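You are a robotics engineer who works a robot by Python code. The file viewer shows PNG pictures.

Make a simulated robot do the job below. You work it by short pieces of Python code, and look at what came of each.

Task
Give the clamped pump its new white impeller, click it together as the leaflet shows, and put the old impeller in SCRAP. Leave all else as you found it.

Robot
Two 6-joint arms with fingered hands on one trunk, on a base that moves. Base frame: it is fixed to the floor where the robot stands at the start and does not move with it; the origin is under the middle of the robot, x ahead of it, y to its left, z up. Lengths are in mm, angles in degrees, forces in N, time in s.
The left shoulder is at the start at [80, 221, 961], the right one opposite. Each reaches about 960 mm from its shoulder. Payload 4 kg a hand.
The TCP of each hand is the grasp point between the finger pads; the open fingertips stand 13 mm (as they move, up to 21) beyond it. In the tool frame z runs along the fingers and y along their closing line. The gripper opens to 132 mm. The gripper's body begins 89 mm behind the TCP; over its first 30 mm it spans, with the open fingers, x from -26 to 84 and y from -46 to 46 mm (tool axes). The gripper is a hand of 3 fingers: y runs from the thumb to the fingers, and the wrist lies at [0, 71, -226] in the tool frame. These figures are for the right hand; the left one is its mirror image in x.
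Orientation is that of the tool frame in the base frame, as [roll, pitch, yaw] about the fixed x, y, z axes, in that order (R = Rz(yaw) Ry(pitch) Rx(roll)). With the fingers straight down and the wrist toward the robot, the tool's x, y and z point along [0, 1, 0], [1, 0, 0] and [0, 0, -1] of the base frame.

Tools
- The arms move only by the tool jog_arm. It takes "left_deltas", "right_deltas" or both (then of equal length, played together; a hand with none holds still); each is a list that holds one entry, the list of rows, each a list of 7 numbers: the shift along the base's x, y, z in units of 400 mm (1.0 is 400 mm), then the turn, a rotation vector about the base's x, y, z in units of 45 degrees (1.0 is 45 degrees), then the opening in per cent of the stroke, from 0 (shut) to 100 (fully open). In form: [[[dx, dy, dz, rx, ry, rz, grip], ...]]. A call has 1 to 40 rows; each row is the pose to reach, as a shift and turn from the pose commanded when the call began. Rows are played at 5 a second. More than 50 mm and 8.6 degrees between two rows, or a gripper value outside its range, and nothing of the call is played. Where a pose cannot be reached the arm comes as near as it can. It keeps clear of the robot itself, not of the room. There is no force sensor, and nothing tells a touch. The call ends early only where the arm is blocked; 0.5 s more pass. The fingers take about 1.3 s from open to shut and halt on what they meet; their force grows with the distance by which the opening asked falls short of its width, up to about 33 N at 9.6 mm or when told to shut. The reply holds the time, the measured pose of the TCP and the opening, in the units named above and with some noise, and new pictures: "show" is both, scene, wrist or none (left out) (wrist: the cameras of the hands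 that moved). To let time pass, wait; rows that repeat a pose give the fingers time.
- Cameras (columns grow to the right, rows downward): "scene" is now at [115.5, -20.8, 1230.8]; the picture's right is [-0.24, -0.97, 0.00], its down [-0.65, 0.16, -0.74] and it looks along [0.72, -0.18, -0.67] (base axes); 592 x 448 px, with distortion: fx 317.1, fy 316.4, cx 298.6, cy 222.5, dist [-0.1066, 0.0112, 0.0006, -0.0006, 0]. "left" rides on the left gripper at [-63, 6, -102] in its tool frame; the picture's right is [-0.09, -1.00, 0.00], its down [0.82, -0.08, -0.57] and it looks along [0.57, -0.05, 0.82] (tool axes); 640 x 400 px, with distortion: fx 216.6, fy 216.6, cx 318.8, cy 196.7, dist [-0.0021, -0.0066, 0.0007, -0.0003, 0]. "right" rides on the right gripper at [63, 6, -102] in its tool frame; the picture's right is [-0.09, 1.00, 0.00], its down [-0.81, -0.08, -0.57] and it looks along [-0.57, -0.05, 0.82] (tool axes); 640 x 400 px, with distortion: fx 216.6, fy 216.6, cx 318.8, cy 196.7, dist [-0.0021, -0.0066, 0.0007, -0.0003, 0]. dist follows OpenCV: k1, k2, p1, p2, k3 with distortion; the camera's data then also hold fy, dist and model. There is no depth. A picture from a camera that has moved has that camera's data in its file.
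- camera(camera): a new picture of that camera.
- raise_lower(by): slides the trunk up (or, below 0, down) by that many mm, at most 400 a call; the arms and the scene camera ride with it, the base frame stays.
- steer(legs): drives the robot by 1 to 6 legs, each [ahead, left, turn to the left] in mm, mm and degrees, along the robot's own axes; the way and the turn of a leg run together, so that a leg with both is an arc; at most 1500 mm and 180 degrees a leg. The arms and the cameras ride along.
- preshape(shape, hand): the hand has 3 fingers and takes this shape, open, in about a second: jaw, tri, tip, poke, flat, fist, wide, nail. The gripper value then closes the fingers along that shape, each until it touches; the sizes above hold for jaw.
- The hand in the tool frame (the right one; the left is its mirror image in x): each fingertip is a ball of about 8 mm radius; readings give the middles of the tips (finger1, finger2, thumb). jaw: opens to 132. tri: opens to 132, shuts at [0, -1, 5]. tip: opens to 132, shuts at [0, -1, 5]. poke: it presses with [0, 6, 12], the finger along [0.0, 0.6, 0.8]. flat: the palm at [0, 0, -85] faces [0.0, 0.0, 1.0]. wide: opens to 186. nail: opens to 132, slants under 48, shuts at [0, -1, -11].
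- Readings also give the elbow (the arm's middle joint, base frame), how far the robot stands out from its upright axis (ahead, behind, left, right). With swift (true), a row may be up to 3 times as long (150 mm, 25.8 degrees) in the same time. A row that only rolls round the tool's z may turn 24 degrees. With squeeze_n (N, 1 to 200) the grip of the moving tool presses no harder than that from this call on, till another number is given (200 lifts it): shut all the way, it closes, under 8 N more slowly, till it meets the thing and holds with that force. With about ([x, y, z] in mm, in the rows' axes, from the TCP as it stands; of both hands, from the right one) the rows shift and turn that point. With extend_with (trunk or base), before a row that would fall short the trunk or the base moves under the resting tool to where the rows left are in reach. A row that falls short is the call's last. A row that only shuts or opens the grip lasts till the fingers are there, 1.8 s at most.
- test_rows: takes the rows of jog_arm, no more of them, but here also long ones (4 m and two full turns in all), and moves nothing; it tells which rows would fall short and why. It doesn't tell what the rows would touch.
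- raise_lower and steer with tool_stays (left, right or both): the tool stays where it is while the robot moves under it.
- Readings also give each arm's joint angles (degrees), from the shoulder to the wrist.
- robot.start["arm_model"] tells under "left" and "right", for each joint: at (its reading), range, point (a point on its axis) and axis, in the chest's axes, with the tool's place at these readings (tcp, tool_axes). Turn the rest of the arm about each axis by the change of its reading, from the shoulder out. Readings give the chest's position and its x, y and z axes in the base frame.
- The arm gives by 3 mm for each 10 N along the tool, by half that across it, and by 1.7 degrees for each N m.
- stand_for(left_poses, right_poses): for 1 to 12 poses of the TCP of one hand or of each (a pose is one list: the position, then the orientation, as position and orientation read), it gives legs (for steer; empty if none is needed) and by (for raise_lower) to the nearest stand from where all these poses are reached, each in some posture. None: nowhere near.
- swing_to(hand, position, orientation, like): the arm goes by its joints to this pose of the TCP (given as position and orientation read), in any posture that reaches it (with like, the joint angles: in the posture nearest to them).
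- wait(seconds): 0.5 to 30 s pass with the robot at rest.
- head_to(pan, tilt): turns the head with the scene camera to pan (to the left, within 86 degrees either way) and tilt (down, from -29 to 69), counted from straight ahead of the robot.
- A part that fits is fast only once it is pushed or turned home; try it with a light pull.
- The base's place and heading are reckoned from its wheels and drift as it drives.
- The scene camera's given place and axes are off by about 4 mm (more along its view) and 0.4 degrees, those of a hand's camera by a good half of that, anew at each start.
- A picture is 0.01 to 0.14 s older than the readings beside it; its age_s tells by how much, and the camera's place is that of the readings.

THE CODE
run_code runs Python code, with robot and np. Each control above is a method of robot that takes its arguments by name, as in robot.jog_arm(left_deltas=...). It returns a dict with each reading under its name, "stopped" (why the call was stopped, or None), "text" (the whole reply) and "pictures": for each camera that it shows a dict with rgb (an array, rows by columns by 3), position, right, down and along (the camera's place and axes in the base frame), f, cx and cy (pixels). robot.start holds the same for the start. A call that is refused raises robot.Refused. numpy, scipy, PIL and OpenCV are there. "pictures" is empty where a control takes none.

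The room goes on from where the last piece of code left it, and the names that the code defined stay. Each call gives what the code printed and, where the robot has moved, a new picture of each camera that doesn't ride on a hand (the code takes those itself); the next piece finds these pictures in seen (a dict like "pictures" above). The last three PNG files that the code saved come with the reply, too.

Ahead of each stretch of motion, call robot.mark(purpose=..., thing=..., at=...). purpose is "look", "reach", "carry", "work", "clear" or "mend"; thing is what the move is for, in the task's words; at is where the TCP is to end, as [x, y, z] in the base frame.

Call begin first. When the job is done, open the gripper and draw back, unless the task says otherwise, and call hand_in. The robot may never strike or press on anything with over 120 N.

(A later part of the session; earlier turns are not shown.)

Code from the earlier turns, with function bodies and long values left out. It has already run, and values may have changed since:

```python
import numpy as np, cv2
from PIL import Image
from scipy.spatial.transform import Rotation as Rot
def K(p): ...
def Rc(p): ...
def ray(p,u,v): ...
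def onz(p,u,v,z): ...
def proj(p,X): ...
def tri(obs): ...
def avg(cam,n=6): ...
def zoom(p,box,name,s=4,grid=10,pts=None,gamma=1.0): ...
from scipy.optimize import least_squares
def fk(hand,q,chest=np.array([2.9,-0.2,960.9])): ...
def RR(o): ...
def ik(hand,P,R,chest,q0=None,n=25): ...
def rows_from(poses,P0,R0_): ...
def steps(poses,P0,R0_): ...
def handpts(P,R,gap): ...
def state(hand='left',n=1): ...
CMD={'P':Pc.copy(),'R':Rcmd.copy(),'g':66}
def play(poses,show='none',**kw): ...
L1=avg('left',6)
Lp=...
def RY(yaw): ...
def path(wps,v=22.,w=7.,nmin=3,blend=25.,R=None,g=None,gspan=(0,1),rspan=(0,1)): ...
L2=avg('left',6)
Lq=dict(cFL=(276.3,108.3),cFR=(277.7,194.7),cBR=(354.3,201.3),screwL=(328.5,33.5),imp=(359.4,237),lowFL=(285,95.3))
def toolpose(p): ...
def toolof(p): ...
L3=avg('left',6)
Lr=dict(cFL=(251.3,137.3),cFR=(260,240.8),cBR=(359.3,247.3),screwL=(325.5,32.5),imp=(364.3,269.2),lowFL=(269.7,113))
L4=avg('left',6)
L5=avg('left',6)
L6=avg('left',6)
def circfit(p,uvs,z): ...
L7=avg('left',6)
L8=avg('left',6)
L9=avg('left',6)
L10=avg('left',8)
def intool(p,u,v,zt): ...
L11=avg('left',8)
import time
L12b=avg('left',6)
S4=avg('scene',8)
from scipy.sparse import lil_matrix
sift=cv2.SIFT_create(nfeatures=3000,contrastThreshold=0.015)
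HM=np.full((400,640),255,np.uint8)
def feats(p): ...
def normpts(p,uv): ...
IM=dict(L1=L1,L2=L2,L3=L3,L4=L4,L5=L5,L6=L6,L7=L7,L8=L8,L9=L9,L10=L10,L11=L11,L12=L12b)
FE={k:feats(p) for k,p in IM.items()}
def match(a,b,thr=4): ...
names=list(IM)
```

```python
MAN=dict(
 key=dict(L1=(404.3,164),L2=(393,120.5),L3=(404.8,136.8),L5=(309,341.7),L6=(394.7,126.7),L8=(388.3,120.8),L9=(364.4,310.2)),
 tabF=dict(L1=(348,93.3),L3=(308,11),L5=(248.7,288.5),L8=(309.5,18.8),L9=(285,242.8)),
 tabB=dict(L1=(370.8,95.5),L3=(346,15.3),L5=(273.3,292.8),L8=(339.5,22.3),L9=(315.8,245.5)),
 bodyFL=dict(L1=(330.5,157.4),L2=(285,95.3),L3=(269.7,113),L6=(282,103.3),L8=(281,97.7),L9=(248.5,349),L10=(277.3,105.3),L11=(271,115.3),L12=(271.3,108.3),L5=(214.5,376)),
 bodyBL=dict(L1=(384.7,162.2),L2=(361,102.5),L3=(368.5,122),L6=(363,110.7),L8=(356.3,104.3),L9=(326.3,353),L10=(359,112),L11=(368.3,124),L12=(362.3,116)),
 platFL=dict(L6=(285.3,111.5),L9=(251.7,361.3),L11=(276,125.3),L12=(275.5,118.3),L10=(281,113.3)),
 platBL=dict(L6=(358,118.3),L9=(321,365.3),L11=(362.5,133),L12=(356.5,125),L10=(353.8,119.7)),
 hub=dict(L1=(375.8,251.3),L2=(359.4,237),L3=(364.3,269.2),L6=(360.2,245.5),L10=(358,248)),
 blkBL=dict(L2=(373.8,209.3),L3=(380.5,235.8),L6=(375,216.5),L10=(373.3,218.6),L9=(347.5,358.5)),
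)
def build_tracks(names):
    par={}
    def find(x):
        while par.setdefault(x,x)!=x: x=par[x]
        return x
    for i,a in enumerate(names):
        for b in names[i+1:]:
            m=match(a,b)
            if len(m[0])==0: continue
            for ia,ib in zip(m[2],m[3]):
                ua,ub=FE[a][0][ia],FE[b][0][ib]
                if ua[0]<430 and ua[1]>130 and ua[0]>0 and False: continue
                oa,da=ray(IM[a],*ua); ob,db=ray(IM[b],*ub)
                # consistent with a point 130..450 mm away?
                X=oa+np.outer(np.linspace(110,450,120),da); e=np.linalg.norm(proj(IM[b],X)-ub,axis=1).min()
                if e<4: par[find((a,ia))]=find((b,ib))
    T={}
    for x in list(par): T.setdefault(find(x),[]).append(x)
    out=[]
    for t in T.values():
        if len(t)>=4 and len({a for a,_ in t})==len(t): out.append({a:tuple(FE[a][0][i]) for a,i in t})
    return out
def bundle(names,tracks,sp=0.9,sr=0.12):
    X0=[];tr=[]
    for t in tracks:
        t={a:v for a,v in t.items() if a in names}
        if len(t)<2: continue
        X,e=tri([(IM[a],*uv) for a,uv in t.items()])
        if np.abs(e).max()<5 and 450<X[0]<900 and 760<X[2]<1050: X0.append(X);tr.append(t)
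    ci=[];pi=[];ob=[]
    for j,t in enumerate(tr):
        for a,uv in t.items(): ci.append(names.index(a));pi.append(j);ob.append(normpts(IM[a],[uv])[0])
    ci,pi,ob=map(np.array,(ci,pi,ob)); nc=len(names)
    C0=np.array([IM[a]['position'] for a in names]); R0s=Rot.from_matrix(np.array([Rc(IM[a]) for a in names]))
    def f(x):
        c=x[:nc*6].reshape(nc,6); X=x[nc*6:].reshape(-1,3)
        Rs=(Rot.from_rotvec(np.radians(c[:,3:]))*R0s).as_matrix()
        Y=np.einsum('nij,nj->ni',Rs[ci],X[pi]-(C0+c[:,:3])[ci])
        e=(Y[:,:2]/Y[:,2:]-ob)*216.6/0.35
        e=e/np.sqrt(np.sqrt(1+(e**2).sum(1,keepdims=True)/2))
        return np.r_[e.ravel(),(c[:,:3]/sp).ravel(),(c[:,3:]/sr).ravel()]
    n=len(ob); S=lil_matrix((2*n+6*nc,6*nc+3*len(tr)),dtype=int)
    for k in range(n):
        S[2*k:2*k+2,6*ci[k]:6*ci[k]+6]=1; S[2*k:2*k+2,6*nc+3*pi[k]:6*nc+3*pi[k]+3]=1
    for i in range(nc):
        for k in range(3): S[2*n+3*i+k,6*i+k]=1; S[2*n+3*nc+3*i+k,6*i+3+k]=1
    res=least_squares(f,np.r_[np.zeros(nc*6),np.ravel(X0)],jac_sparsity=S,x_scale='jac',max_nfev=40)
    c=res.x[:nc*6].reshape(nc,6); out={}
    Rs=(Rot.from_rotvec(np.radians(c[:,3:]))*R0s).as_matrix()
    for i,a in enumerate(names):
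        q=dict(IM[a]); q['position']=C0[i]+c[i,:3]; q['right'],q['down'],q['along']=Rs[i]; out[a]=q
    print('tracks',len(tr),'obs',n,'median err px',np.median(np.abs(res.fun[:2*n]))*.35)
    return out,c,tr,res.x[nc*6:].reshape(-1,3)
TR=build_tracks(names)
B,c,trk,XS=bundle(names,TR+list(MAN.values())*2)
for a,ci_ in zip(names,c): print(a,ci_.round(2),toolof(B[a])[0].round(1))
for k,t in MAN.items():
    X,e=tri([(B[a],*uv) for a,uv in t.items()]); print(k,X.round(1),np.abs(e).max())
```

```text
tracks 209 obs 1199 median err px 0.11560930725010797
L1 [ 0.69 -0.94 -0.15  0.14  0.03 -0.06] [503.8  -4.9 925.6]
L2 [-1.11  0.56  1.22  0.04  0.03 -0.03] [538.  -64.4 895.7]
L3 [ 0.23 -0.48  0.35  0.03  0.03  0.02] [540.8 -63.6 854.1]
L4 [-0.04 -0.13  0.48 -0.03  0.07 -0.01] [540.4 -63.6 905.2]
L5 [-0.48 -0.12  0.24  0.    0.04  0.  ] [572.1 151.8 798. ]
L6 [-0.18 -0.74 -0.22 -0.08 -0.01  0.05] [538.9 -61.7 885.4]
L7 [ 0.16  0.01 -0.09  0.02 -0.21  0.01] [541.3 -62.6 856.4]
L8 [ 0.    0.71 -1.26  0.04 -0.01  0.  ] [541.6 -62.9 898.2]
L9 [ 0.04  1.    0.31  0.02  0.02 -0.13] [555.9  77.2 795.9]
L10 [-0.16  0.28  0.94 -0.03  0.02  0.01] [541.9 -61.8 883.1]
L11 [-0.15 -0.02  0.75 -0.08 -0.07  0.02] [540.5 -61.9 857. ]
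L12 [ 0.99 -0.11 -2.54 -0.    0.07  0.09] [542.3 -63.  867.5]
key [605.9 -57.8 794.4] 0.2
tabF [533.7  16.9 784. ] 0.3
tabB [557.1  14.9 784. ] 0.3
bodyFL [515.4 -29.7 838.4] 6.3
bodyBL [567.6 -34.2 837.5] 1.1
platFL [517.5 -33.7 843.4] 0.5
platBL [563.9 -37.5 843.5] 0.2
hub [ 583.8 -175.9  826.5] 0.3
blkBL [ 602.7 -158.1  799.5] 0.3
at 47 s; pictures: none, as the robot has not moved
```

```python
del MAN['bodyFL']['L5']
B,c,trk,XS=bundle(names,TR+list(MAN.values())*2)
for a,ci_ in zip(names,c): print(a,ci_.round(2),toolof(B[a])[0].round(1))
for k,t in MAN.items():
    X,e=tri([(B[a],*uv) for a,uv in t.items()]); print(k,X.round(1),np.abs(e).max())
cc=np.array([onz(B['L10'],*uv,837.7) for uv in [(277.3,105.3),(359,112),(345,186.3),(278.3,181)]]); print(cc.round(1).tolist(),cc.mean(0).round(1))
for z in (858,861,864): 
    print('vanes',z,circfit(B['L10'],[(312.3,181.5),(330.8,174.3),(295.7,171.3),(333,156),(296.3,153)],z)[:2],[onz(B[a],*uv,z).round(1) for a,uv in (('L10',(314,163.3)),('L11',(315.2,185.6)),('L12',(313.2,173.8)))])
for z in (848,851,854): print('disc',z,circfit(B['L10'],[(314,138.7),(300,144),(294.8,157),(334.3,158),(329,145),(306,173.5),(320,174.3)],z)[:2])
for z in (862,865,868): print('hous',z,circfit(B['L6'],[(287.3,162),(349.7,162),(318,134.2),(300,139.7),(338,140.3),(297,182.5),(337,184),(320,189.7)],z)[:2])
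print('boss base',tri([(B['L9'],283,370),(B['L11'],316,148.2)]),'boss top',tri([(B['L9'],283,375),(B['L11'],316,152.5)]))
for k in ('cFL','cFR','cBR'): print(k,tri([(B['L1'],*Lp[k]),(B['L2'],*Lq[k]),(B['L3'],*Lr[k])]))
```

```text
tracks 211 obs 1217 median err px 0.11645695904356292
L1 [ 0.59 -0.97 -0.01  0.12  0.02 -0.04] [503.7  -4.9 925.7]
L2 [-1.12  0.49  1.24  0.03  0.02 -0.03] [538.1 -64.5 895.8]
L3 [ 0.25 -0.5   0.36  0.02  0.03  0.02] [540.8 -63.6 854.2]
L4 [-0.05 -0.11  0.5  -0.02  0.06 -0.01] [540.4 -63.6 905.2]
L5 [-0.48 -0.14  0.24 -0.    0.04  0.01] [572.1 151.8 798. ]
L6 [-0.18 -0.74 -0.22 -0.08 -0.01  0.04] [538.9 -61.7 885.4]
L7 [ 0.19  0.03 -0.13  0.02 -0.21  0.  ] [541.3 -62.6 856.3]
L8 [ 0.01  0.77 -1.23  0.04 -0.   -0.01] [541.6 -62.9 898.2]
L9 [ 0.05  0.9   0.24  0.01  0.02 -0.11] [555.9  77.1 795.8]
L10 [-0.13  0.36  0.93 -0.02  0.03 -0.  ] [541.9 -61.7 883.2]
L11 [-0.14  0.01  0.68 -0.08 -0.08  0.01] [540.6 -61.8 857. ]
L12 [ 1.01 -0.08 -2.57  0.    0.07  0.08] [542.3 -63.  867.5]
key [605.9 -57.8 794.4] 0.2
tabF [533.7  16.9 784. ] 0.3
tabB [557.1  14.9 784. ] 0.3
bodyFL [514.7 -29.8 837.8] 0.7
bodyBL [567.6 -34.2 837.4] 1.1
platFL [517.6 -33.7 843.4] 0.5
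platBL [564.  -37.5 843.5] 0.2
hub [ 583.8 -176.   826.4] 0.3
blkBL [ 602.7 -158.1  799.4] 0.3
[[514.8, -30.2, 837.7], [567.7, -34.1, 837.7], [562.7, -91.5, 837.7], [509.5, -86.8, 837.7]] [538.7 -60.7 837.7]
vanes 858 (array([538.6, -61.7]), np.float64(13.4)) [array([538.6, -61.2, 858. ]), array([538.5, -62. , 858. ]), array([538.9, -61.6, 858. ])]
vanes 861 (array([538.7, -60.2]), np.float64(13.1)) [array([538.6, -59.7, 861. ]), array([538.6, -60.1, 861. ]), array([539. , -59.9, 861. ])]
vanes 864 (array([538.8, -58.7]), np.float64(12.7)) [array([538.7, -58.3, 864. ]), array([538.7, -58.2, 864. ]), array([539.1, -58.3, 864. ])]
disc 848 (array([538.6, -62. ]), np.float64(13.6))
disc 851 (array([538.7, -60.6]), np.float64(13.3))
disc 854 (array([538.7, -59.3]), np.float64(13.0))
hous 862 (array([538.5, -61.2]), np.float64(19.7))
hous 865 (array([538.5, -59.6]), np.float64(19.2))
hous 868 (array([538.5, -58.1]), np.float64(18.8))
boss base (array([538.43639027, -45.91102964, 844.19478411]), [array([0.6, 0. ]), array([-0.7, -0.1])]) boss top (array([538.58179236, -47.45645373, 846.5828771 ]), [array([0.4, 0. ]), array([-0.5, -0. ])])
cFL (array([514.75878846, -29.47267575, 874.40341018]), [array([-0.2,  0.2]), array([ 0.2, -0.1]), array([ 0. , -0.4])])
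cFR (array([509.5088298 , -86.0475352 , 874.71179876]), [array([0. , 0.5]), array([-0.3, -0.2]), array([ 0.3, -0.6])])
cBR (array([563.28965568, -92.57548311, 873.01229586]), [array([0.3, 0.4]), array([-0.2,  0. ]), array([-0.3, -0.8])])
at 47 s; pictures: none, as the robot has not moved
```

```python
robot.mark(purpose='mend',thing='old impeller: grip it anew',at=[543.2,-61.7,859.3])
R=CMD['R']
ps=[(CMD['P'],R,30),(np.array([543.1,-62.3,865]),R,30),(np.array([543.2,-61.7,861]),R,30),(np.array([543.2,-61.7,859.3]),R,30),(np.array([543.2,-61.7,859.3]),R,0)]
r=play(ps,squeeze_n=25)
L13=avg('left',8); zoom(L13,(250,100,390,230),'z1.png',8,gamma=.8)
print(toolof(L13)[0])
G_IMP=(CMD['P'].copy(),CMD['R'].copy())
```

```text
t 50.4 stopped None cmd [543.2 -61.7 859.3] meas [542.  -60.8 858. ] diff [-1.2  0.9 -1.3] rot diff [-0.1  0.1  0.1]
   ori [179.9, -0.1, -95.1] gap 18.1 tips [[-12.2, 15.5, 4.8], [12.0, 13.1, 3.7], [-0.1, -17.3, 3.6]] q [-35.3, 20.6, 0.0, 102.0, -18.8, -86.7, -154.9]
[540.98309627 -61.11104112 858.27826739]
at 50 s; pictures: scene, z1.png
```

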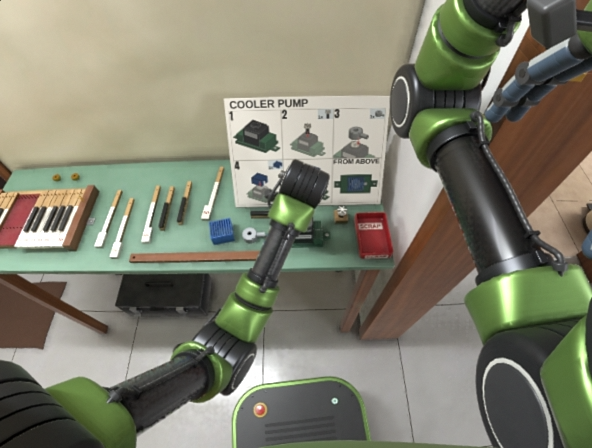

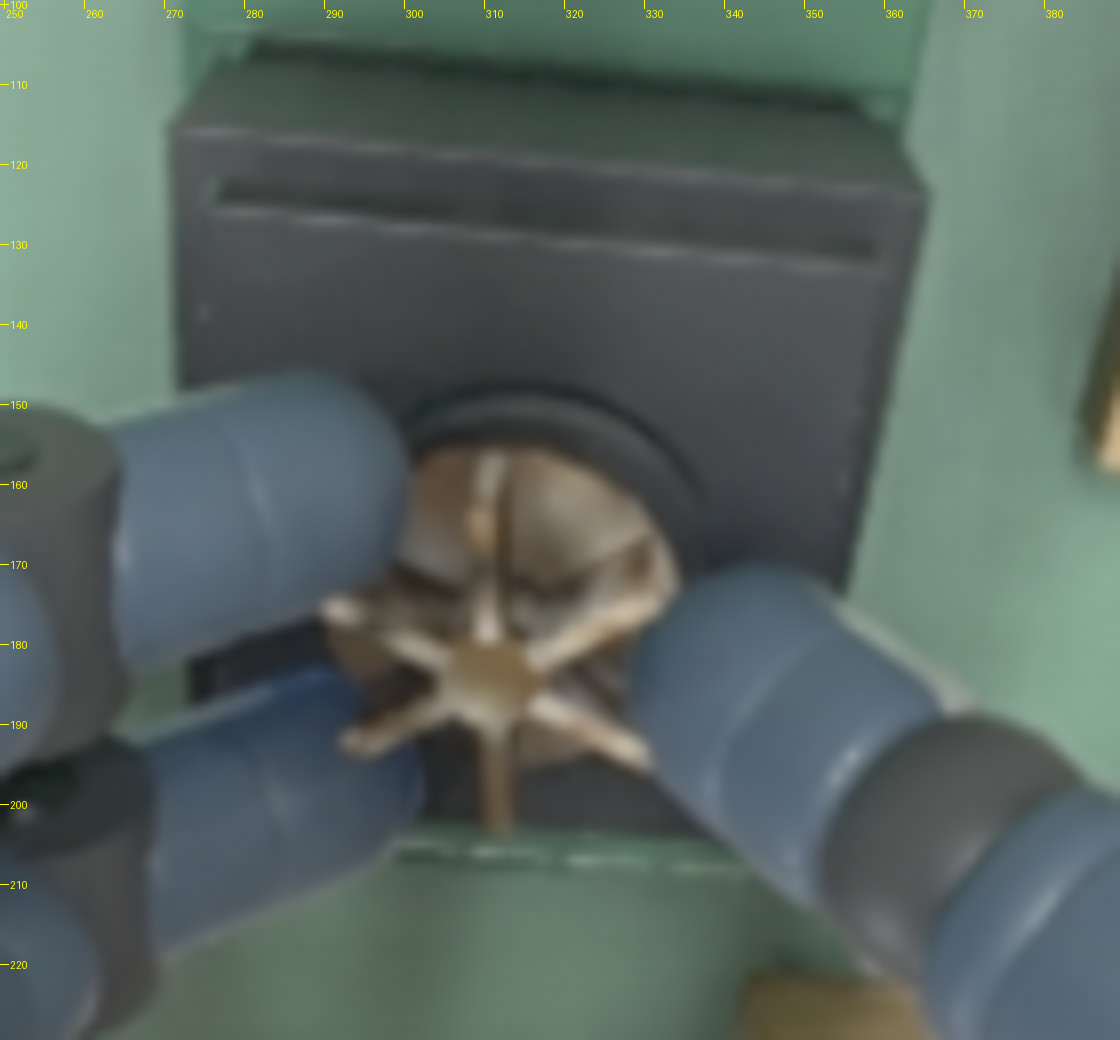

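```python
robot.mark(purpose='work',thing='old impeller: pull it out',at=[544.5,-61.7,908])
P=CMD['P']; R=CMD['R']
r=play([(P+[dx,0,dz],R,0) for dx,dz in ((1,1.5),(1.3,4),(1.3,8),(1.3,14),(1.3,22),(1.3,32),(1.3,42),(1.3,49))])
L14=avg('left',6); zoom(L14,(250,90,390,230),'z1.png',8,gamma=.8)
print(toolof(L14)[0])
S4=avg('scene',8); zoom(S4,(260,170,400,265),'z2.png',8)
```

```text
t 52.5 stopped None cmd [544.5 -61.7 908.3] meas [543.7 -61.6 908.7] diff [-0.8  0.1  0.4] rot diff [-0.1  0.1  0.1]
   ori [179.9, -0.1, -95.1] gap 18.0 tips [[-12.2, 15.5, 4.8], [12.0, 13.1, 3.7], [-0.1, -17.3, 3.6]] q [-35.2, 24.5, 0.0, 105.4, -18.8, -93.5, -157.3]
[541.98160469 -60.7853921  910.36234548]
at 52 s; pictures: scene, z1.png, z2.png
```

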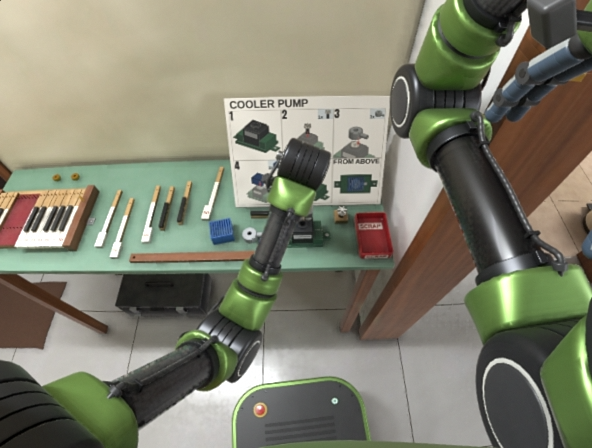

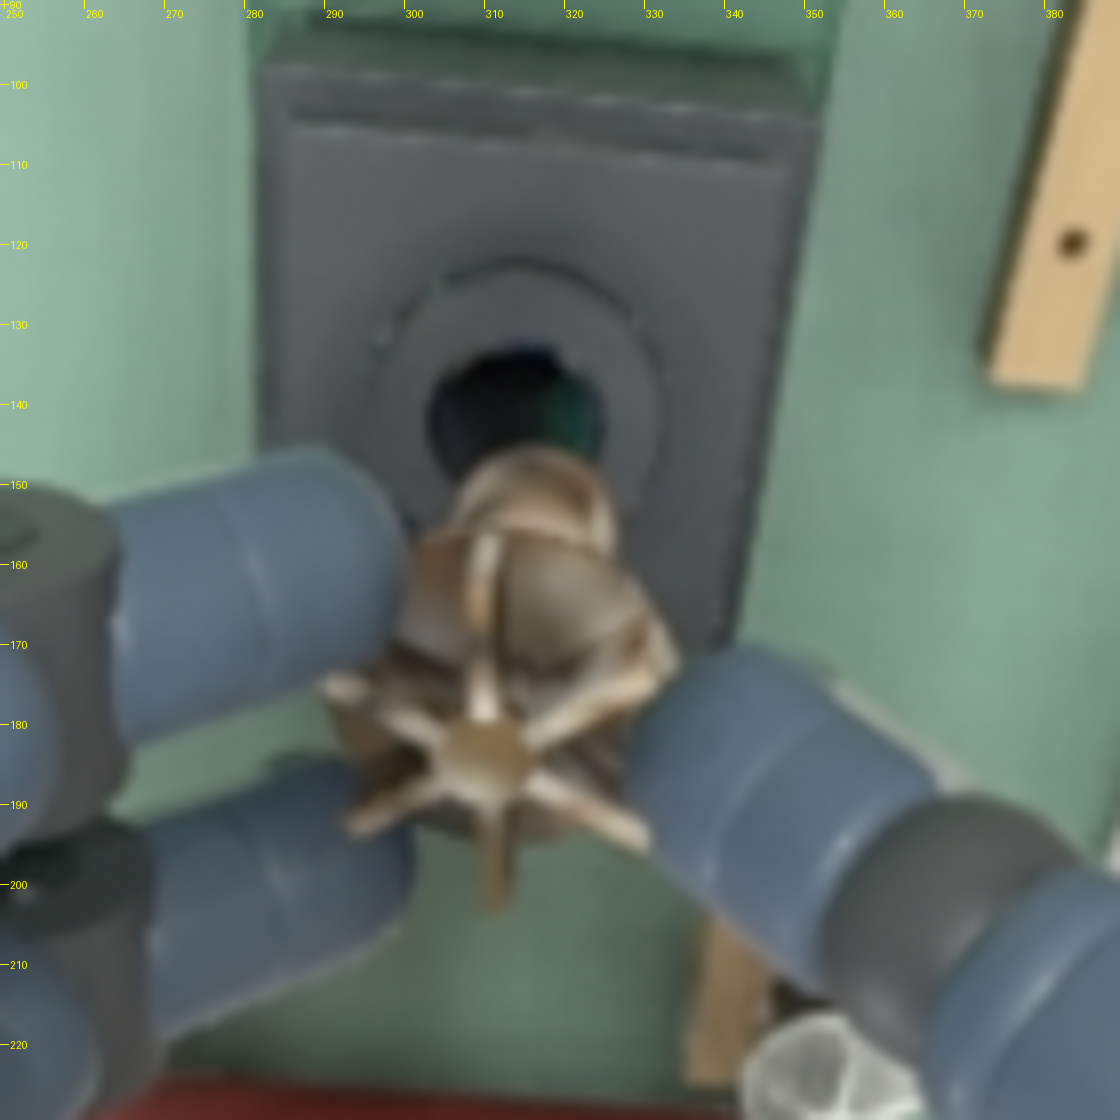

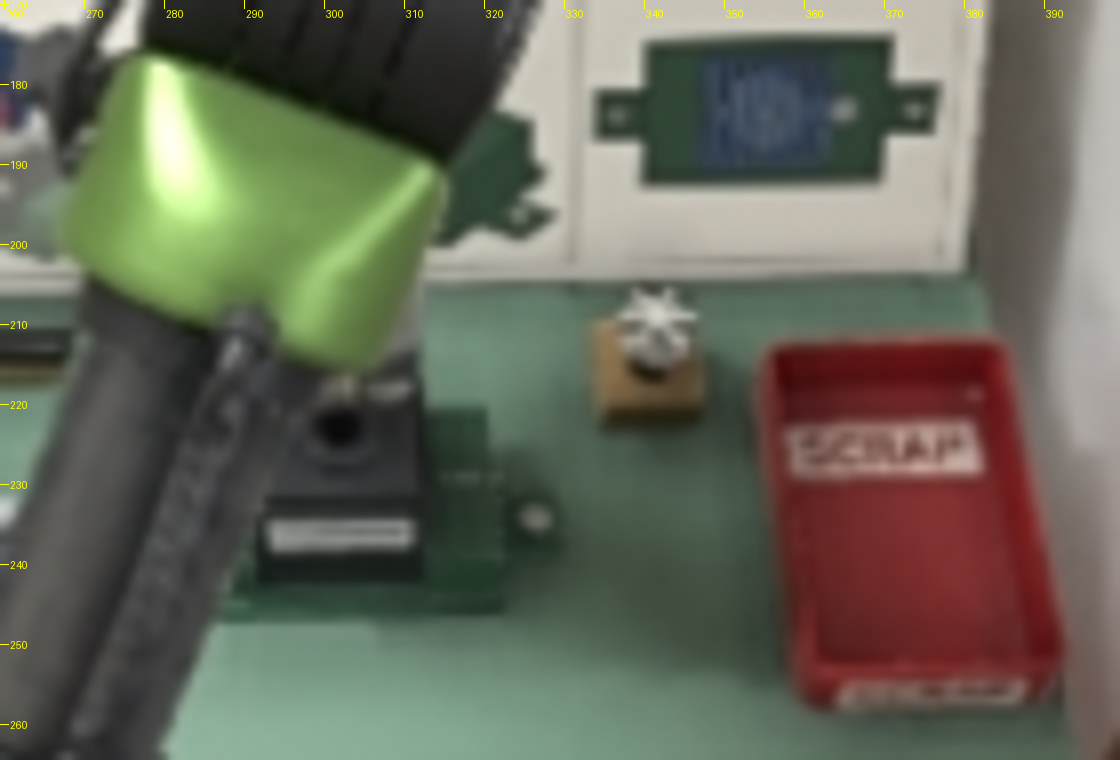

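```python
zoom(L10,(225,200,400,310),'z1.png',7)
zoom(L1,(260,225,400,310),'z2.png',8)
print(tri([(S4,357,228.5),(L10,314.5,258)]))
for z in (800,805,810,815): print(z,[onz(S4,*uv,z).round(0).tolist() for uv in ((359,253),(392,251),(355,212.5),(385,212.5))],[onz(B['L10'],*uv,z).round(0).tolist() for uv in ((245,251),(349,259),(342,295),(250,290))])
print([onz(B['L10'],*uv,782).round(0) for uv in ((352,283),(369,282),(250,238.5),(345,243))])
print([onz(S4,*uv,782).round(0) for uv in ((382,205),(394,265),(360,258))])
for zt in (36,40,44): print(zt,intool(L14,316.3,145.3,zt).round(1),intool(L14,306,154,zt).round(1),intool(L14,326.7,155,zt).round(1))
print(intool(L14,310,184.7,0).round(1))
```

```text
(array([ 532.78127733, -212.36148931,  805.10687497]), [array([ 0.8, -1.9]), array([-3.1, -3.4])])
800 [[457.0, -201.0, 800.0], [453.0, -287.0, 800.0], [582.0, -215.0, 800.0], [573.0, -299.0, 800.0]] [[448.0, -213.0, 800.0], [581.0, -227.0, 800.0], [577.0, -311.0, 800.0], [439.0, -300.0, 800.0]]
805 [[455.0, -199.0, 805.0], [451.0, -285.0, 805.0], [579.0, -214.0, 805.0], [570.0, -297.0, 805.0]] [[451.0, -207.0, 805.0], [580.0, -221.0, 805.0], [576.0, -303.0, 805.0], [442.0, -292.0, 805.0]]
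810 [[452.0, -198.0, 810.0], [448.0, -283.0, 810.0], [575.0, -213.0, 810.0], [567.0, -295.0, 810.0]] [[453.0, -201.0, 810.0], [579.0, -215.0, 810.0], [576.0, -294.0, 810.0], [444.0, -283.0, 810.0]]
815 [[450.0, -197.0, 815.0], [446.0, -281.0, 815.0], [572.0, -211.0, 815.0], [564.0, -293.0, 815.0]] [[456.0, -196.0, 815.0], [578.0, -209.0, 815.0], [575.0, -286.0, 815.0], [447.0, -275.0, 815.0]]
[array([ 595., -307.,  782.]), array([ 621., -305.,  782.]), array([ 450., -209.,  782.]), array([ 577., -217.,  782.])]
[array([ 612., -304.,  782.]), array([ 422., -289.,  782.]), array([ 451., -205.,  782.])]
36 [-8.1  2.6 36. ] [-1.3  9.  36. ] [-1.9 -5.2 36. ]
40 [-6.6  2.5 40. ] [ 0.5  9.1 40. ] [-0.1 -5.5 40. ]
44 [-5.   2.4 44. ] [ 2.3  9.2 44. ] [ 1.7 -5.8 44. ]
[0.7 4.9 0. ]
at 52 s; pictures: z1.png, z2.png
```

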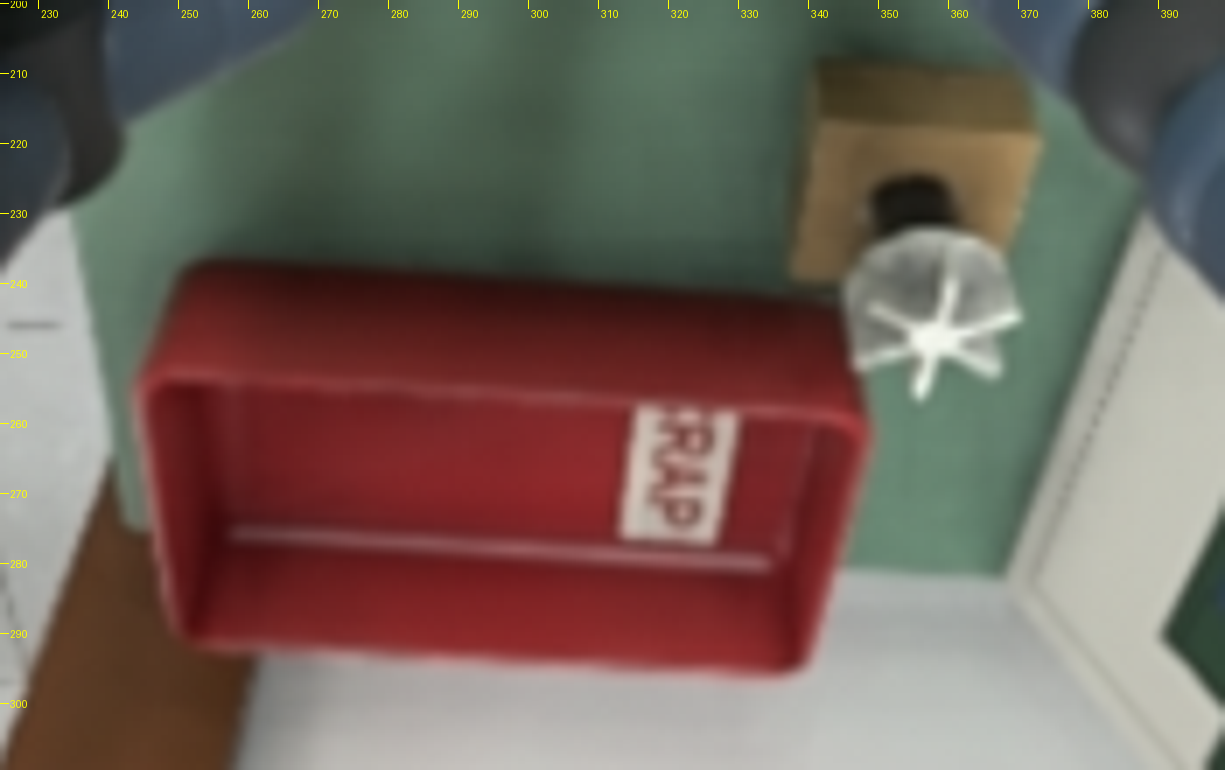

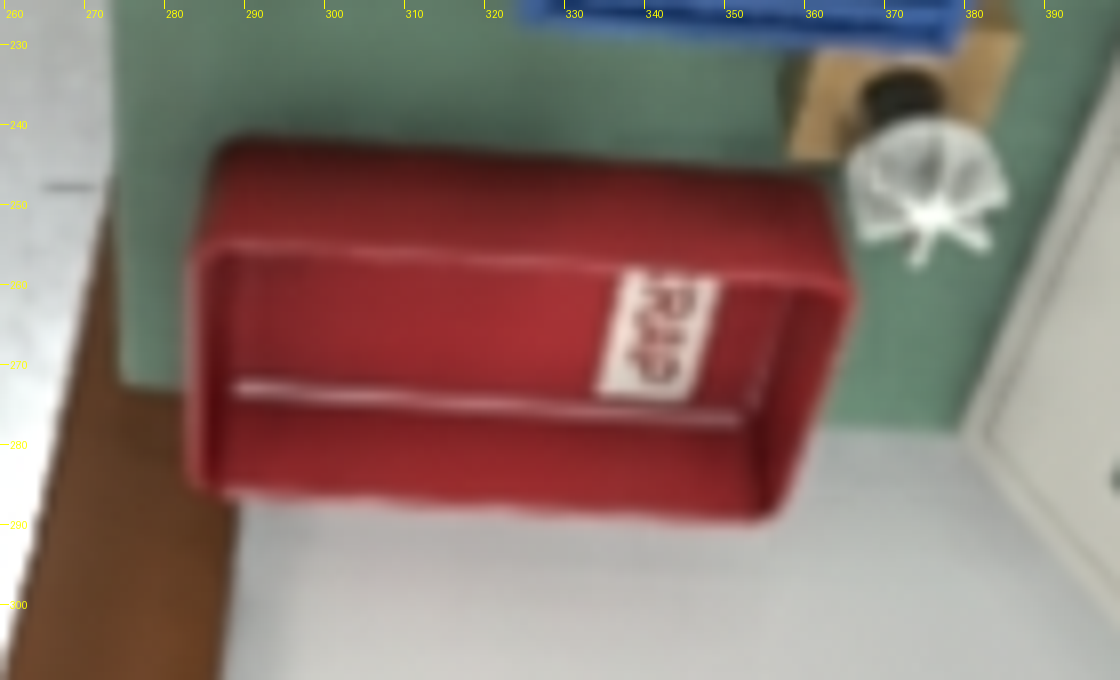

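```python
robot.mark(purpose='carry',thing='old impeller, to SCRAP',at=[518,-244,827])
ps=path([[518,-244,895],[518,-244,827]],R=RY(-101),blend=45,rspan=(0,.7),v=26)
print(robot.test_rows(left_deltas=[rows_from(ps,CMD['P'],CMD['R'])])['text'])
r=play(ps)
L15=avg('left',4); Image.fromarray(L15['rgb']).resize((1280,800),Image.BICUBIC).save('l.png')
```

```text
every row is in reach
left fingertips at the last pose, as now bent (base frame): [[503.0, -229.0, 822.0], [501.0, -253.0, 823.0], [533.0, -247.0, 824.0]]
t 55.7 stopped None cmd [ 518. -244.  827.] meas [ 516.7 -244.8  828.4] diff [-1.3 -0.8  1.4] rot diff [-0.1 -0.1  0.3]
   ori [-179.9, -0.1, -100.7] gap 17.5 tips [[-12.2, 15.5, 4.8], [12.0, 13.1, 3.7], [-0.1, -17.3, 3.6]] q [-51.0, 34.1, 0.0, 74.4, -25.3, -76.9, -141.0]
at 56 s; pictures: scene, l.png
```

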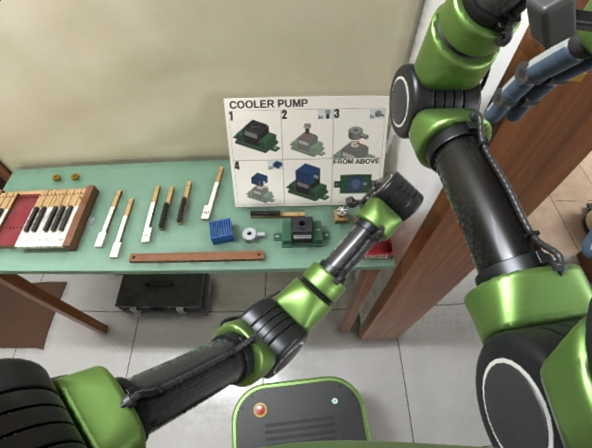

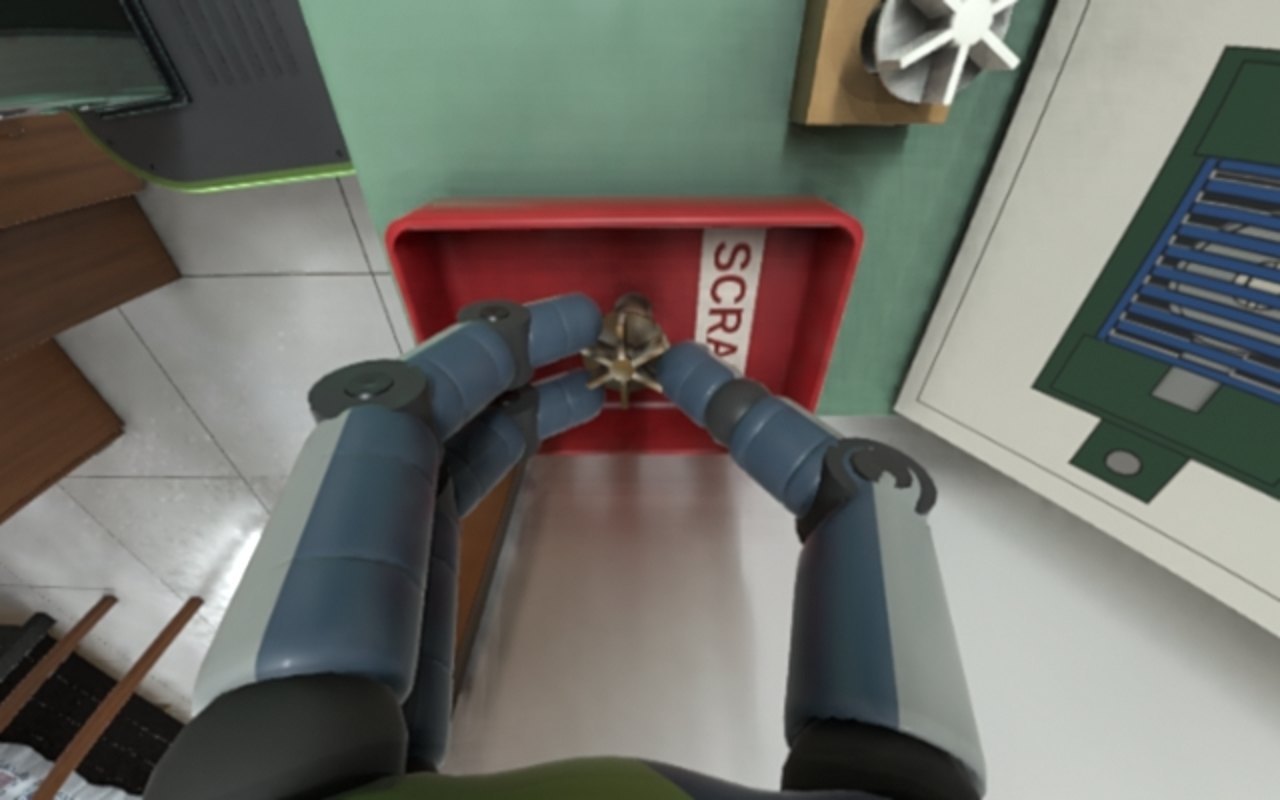

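```python
hub=np.array([583.8,-176,826.4])
an=[]
for uv in [(355.8,256.3),(367,253),(370.3,244.7),(346.3,252),(348.5,243),(360.5,238.5)]:
    d=onz(B['L10'],*uv,826.4)-hub; an.append(np.degrees(np.arctan2(d[1],d[0]))); print(d.round(1),round(an[-1],1))
ph=np.degrees(np.angle(np.mean(np.exp(1j*np.radians(np.array(an)*6)))))/6
print('vane phase',ph, 'L15',onz(L15,486,9,826.4))
gapdir=((ph+30)+30)%60-30
print('gap dir',gapdir)
YI=-90+gapdir
robot.mark(purpose='clear',thing='old impeller',at=[520,-240,855])
r=play([(CMD['P'],CMD['R'],32)])
robot.mark(purpose='reach',thing='new white impeller',at=[588.5,-177,850])
if abs(YI+95)<12:
    r=play(path([[520,-242,868],[588.5,-177,868],[588.5,-177,850]],R=RY(YI),blend=[25,15],rspan=(.2,.9),v=22))
L16=avg('left',8); Image.fromarray(L16['rgb']).resize((1280,800),Image.BICUBIC).save('l.png')
zoom(L16,(250,100,390,230),'z1.png',8)
print(toolof(L16)[0])
```

```text
[ -1. -14.   0.] -94.2
[10.6 -8.4  0. ] -38.3
[12.4  4.7  0. ] 20.8
[-12.1  -7.    0. ] -150.0
[-10.8   7.1   0. ] 146.8
[ 1.  13.9  0. ] 85.8
vane phase 25.141585917534346 L15 [ 585.72117417 -174.63842071  826.4       ]
gap dir -4.858414082465657
t 57.0 stopped None cmd [ 518. -244.  827.] meas [ 516.8 -244.8  828.5] diff [-1.2 -0.8  1.5] rot diff [-0.1 -0.1  0.3]
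   ori [-179.9, -0.1, -100.7] gap 41.9 tips [[-12.5, 28.1, 5.1], [11.5, 29.3, 4.8], [-0.3, -30.1, 4.1]] q [-51.0, 34.1, 0.0, 74.4, -25.3, -76.9, -141.0]
t 59.1 stopped None cmd [ 588.5 -177.   850. ] meas [ 585.9 -177.3  850.6] diff [-2.6 -0.3  0.6] rot diff [-0.1  0.3  0.1]
   ori [179.7, -0.1, -94.8] gap 41.8 tips [[-12.5, 28.1, 5.1], [11.5, 29.3, 4.8], [-0.3, -30.1, 4.1]] q [-42.0, 35.9, 0.0, 75.4, -23.2, -78.5, -144.8]
[ 585.87618085 -177.001902    851.89763369]
at 59 s; pictures: scene, l.png, z1.png
```

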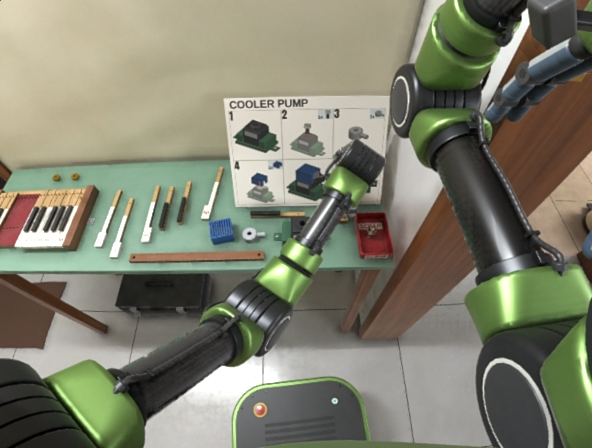

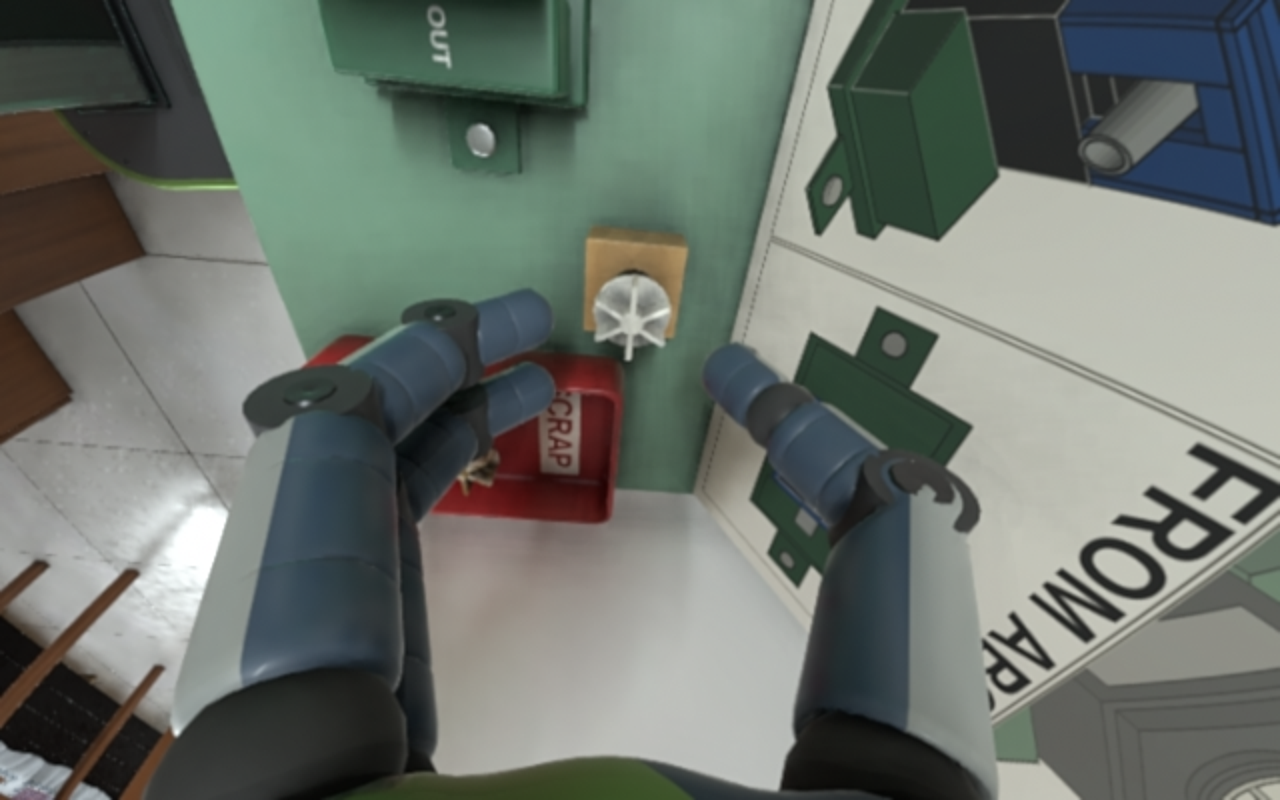

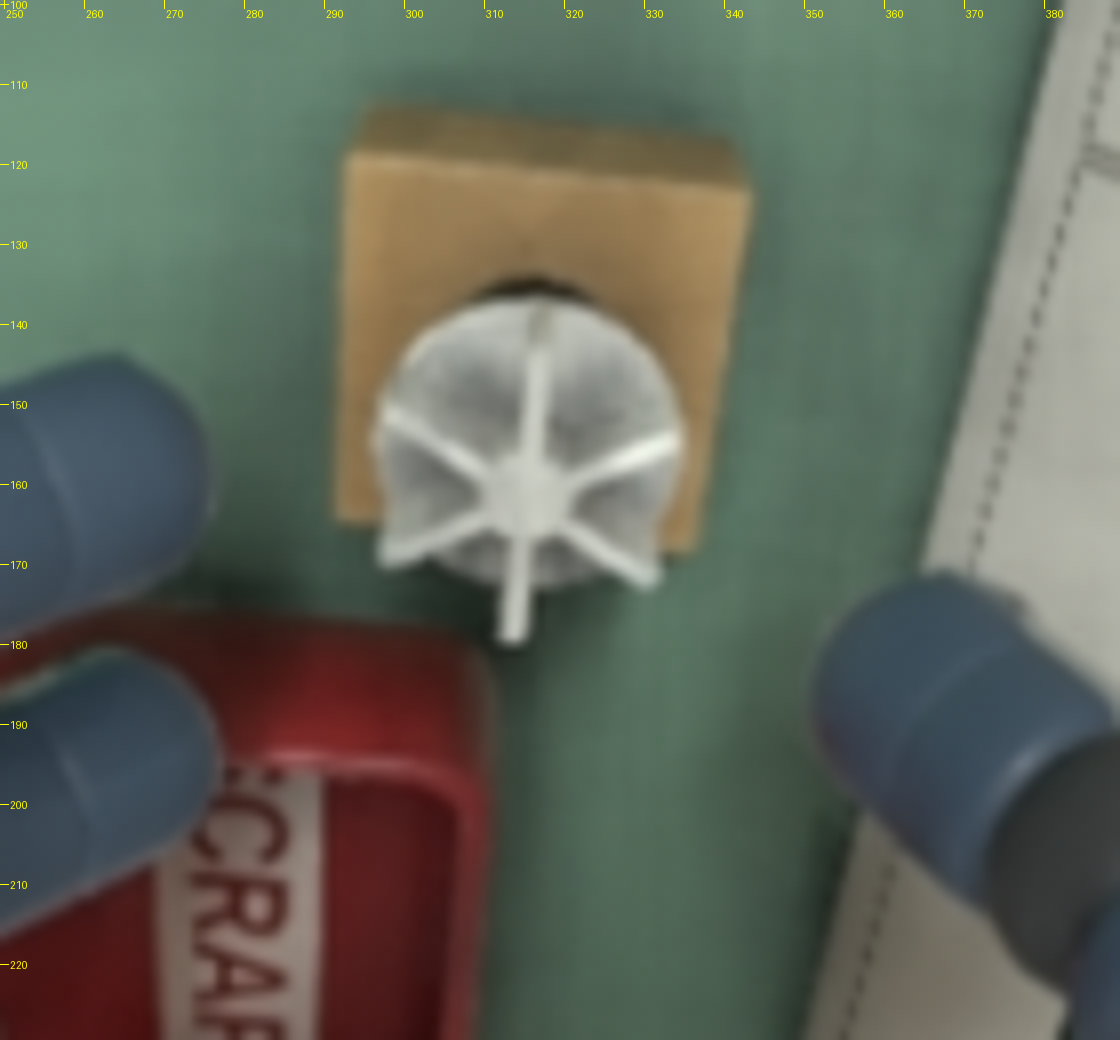

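```python
Pt,Rt=toolof(L16)
for z in (824.5,826.4,828.5):
    X=onz(L16,315.3,161.3,z)
    print(z,circfit(L16,[(313.5,179.8),(331.5,172),(334.3,154.3),(297,169.3),(297.3,150.7)],z)[:2],X.round(1),(Rt.T@(X-Pt)).round(1))
print(tri([(L16,315.3,161.3),(B['L10'],358,248),(B['L3'],364.3,269.2),(B['L1'],375.8,251.3),(L15,486,9)]))
print('blk',tri([(L16,343.5,123),(B['L10'],373.3,218.6),(B['L9'],347.5,358.5)]))
for zt in (-2,-1,0,1): print(zt,intool(L13,310.5,184.5,zt).round(1), [np.linalg.norm(intool(L14,*a,zt)-intool(L14,*b,zt)).round(1) for a,b in [((290,175),(330.7,194.3)),((292.7,193),(331.5,174))]])
```

```text
824.5 (array([ 583.2, -176.7]), np.float64(13.5)) [ 583.4 -176.3  824.5] [-0.6  2.4 27.4]
826.4 (array([ 583.3, -175.8]), np.float64(13.3)) [ 583.4 -175.4  826.4] [-1.5  2.5 25.5]
828.5 (array([ 583.3, -174.8]), np.float64(13.1)) [ 583.5 -174.4  828.5] [-2.5  2.6 23.4]
(array([ 583.64644794, -174.57429445,  827.91075016]), [array([ 0.3, -0.1]), array([ 0.3, -0.2]), array([0.1, 0.4]), array([0.3, 0.3]), array([-3.1, -0.2])])
blk (array([ 602.97929484, -158.65965213,  799.19736641]), [array([ 0.2, -0.2]), array([0. , 0.1]), array([-0.1, -0.1])])
-2 [-0.7  4.7 -2. ] [np.float64(25.1), np.float64(24.4)]
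-1 [-0.1  4.6 -1. ] [np.float64(25.3), np.float64(24.7)]
0 [0.5 4.6 0. ] [np.float64(25.6), np.float64(24.9)]
1 [1.1 4.6 1. ] [np.float64(25.8), np.float64(25.1)]
at 59 s; pictures: none, as the robot has not moved
```

```python
robot.mark(purpose='reach',thing='new white impeller',at=[590.5,-175.2,825.5])
ps=path([[590.5,-175.2,825.5]],v=12,g=29)
ps+= [(ps[-1][0],ps[-1][1],0)]
r=play(ps,squeeze_n=22)
L17=avg('left',8); zoom(L17,(250,100,390,230),'z1.png',8)
print(toolof(L17)[0])
```

```text
t 61.4 stopped None cmd [ 590.5 -175.2  825.5] meas [ 588.7 -174.8  825.3] diff [-1.8  0.4 -0.2] rot diff [-0.1  0.3  0.1]
   ori [179.7, -0.1, -94.8] gap 18.2 tips [[-12.4, 14.7, 4.4], [12.4, 15.7, 5.9], [0.2, -14.7, 2.3]] q [-41.7, 35.0, 0.0, 72.8, -23.4, -75.1, -143.7]
[ 587.92827769 -175.66817154  827.03894742]
at 61 s; pictures: scene, z1.png
```

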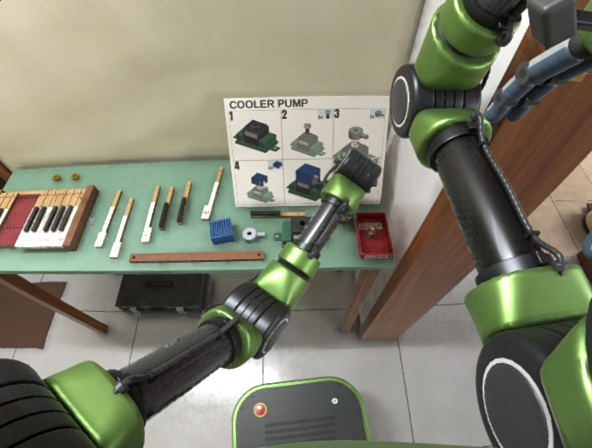

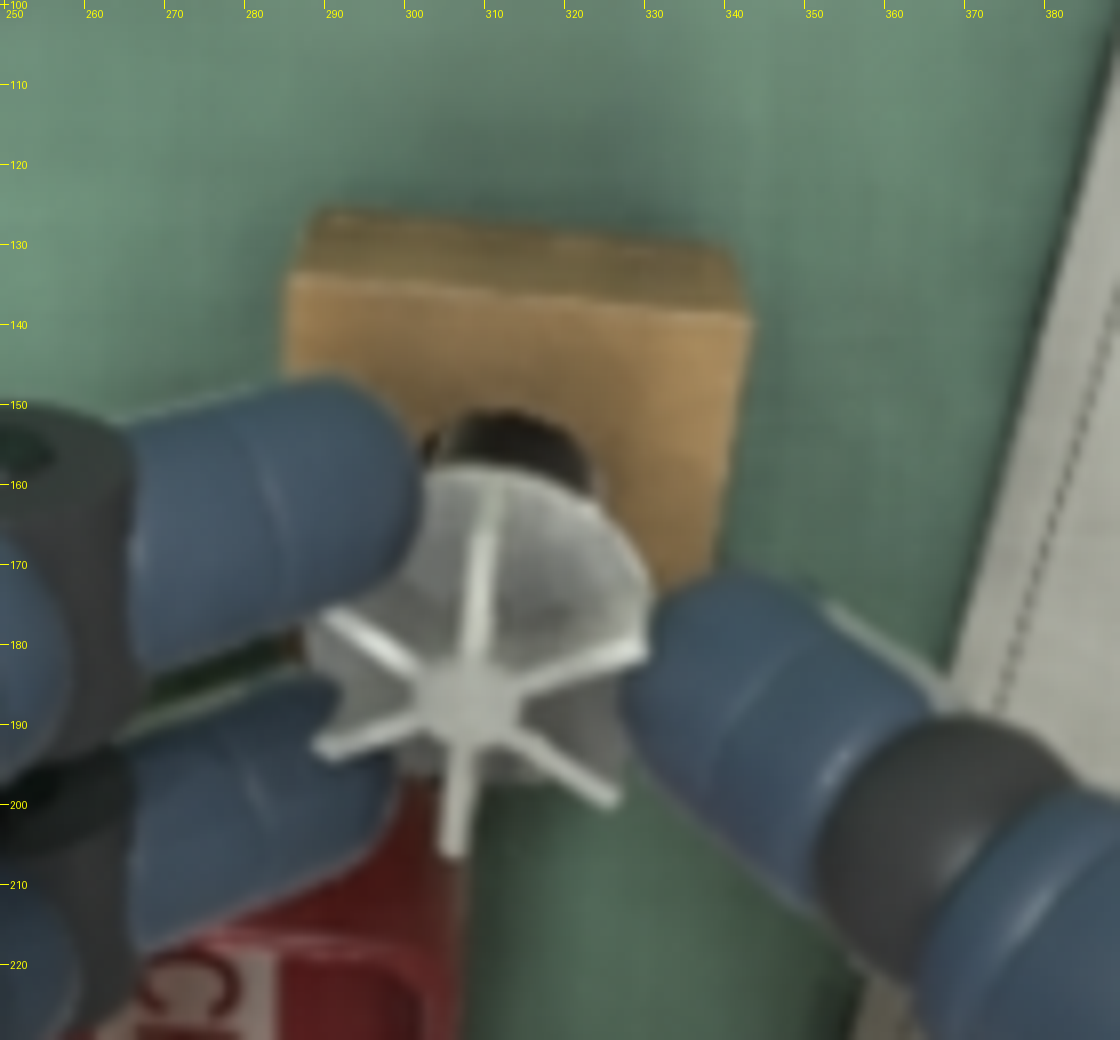

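```python
robot.mark(purpose='carry',thing='new white impeller, to the pump',at=[544,-61.7,899])
P=CMD['P']; R=CMD['R']
r=play([(P+[0,0,dz],R,0) for dz in (2,6,13,22,31,37)])
L18=avg('left',8); zoom(L18,(250,90,390,230),'z1.png',8)
print(toolof(L18)[0])
```

```text
t 63.2 stopped None cmd [ 590.5 -175.2  862.5] meas [ 588.8 -175.8  862.8] diff [-1.7 -0.6  0.3] rot diff [-0.1  0.3  0.1]
   ori [179.7, -0.1, -94.8] gap 17.4 tips [[-12.6, 13.9, 3.6], [12.3, 15.2, 4.9], [0.0, -12.6, 1.2]] q [-41.6, 36.5, 0.0, 76.3, -22.9, -79.8, -145.7]
[ 588.22872634 -174.676231    863.1817561 ]
at 63 s; pictures: scene, z1.png
```

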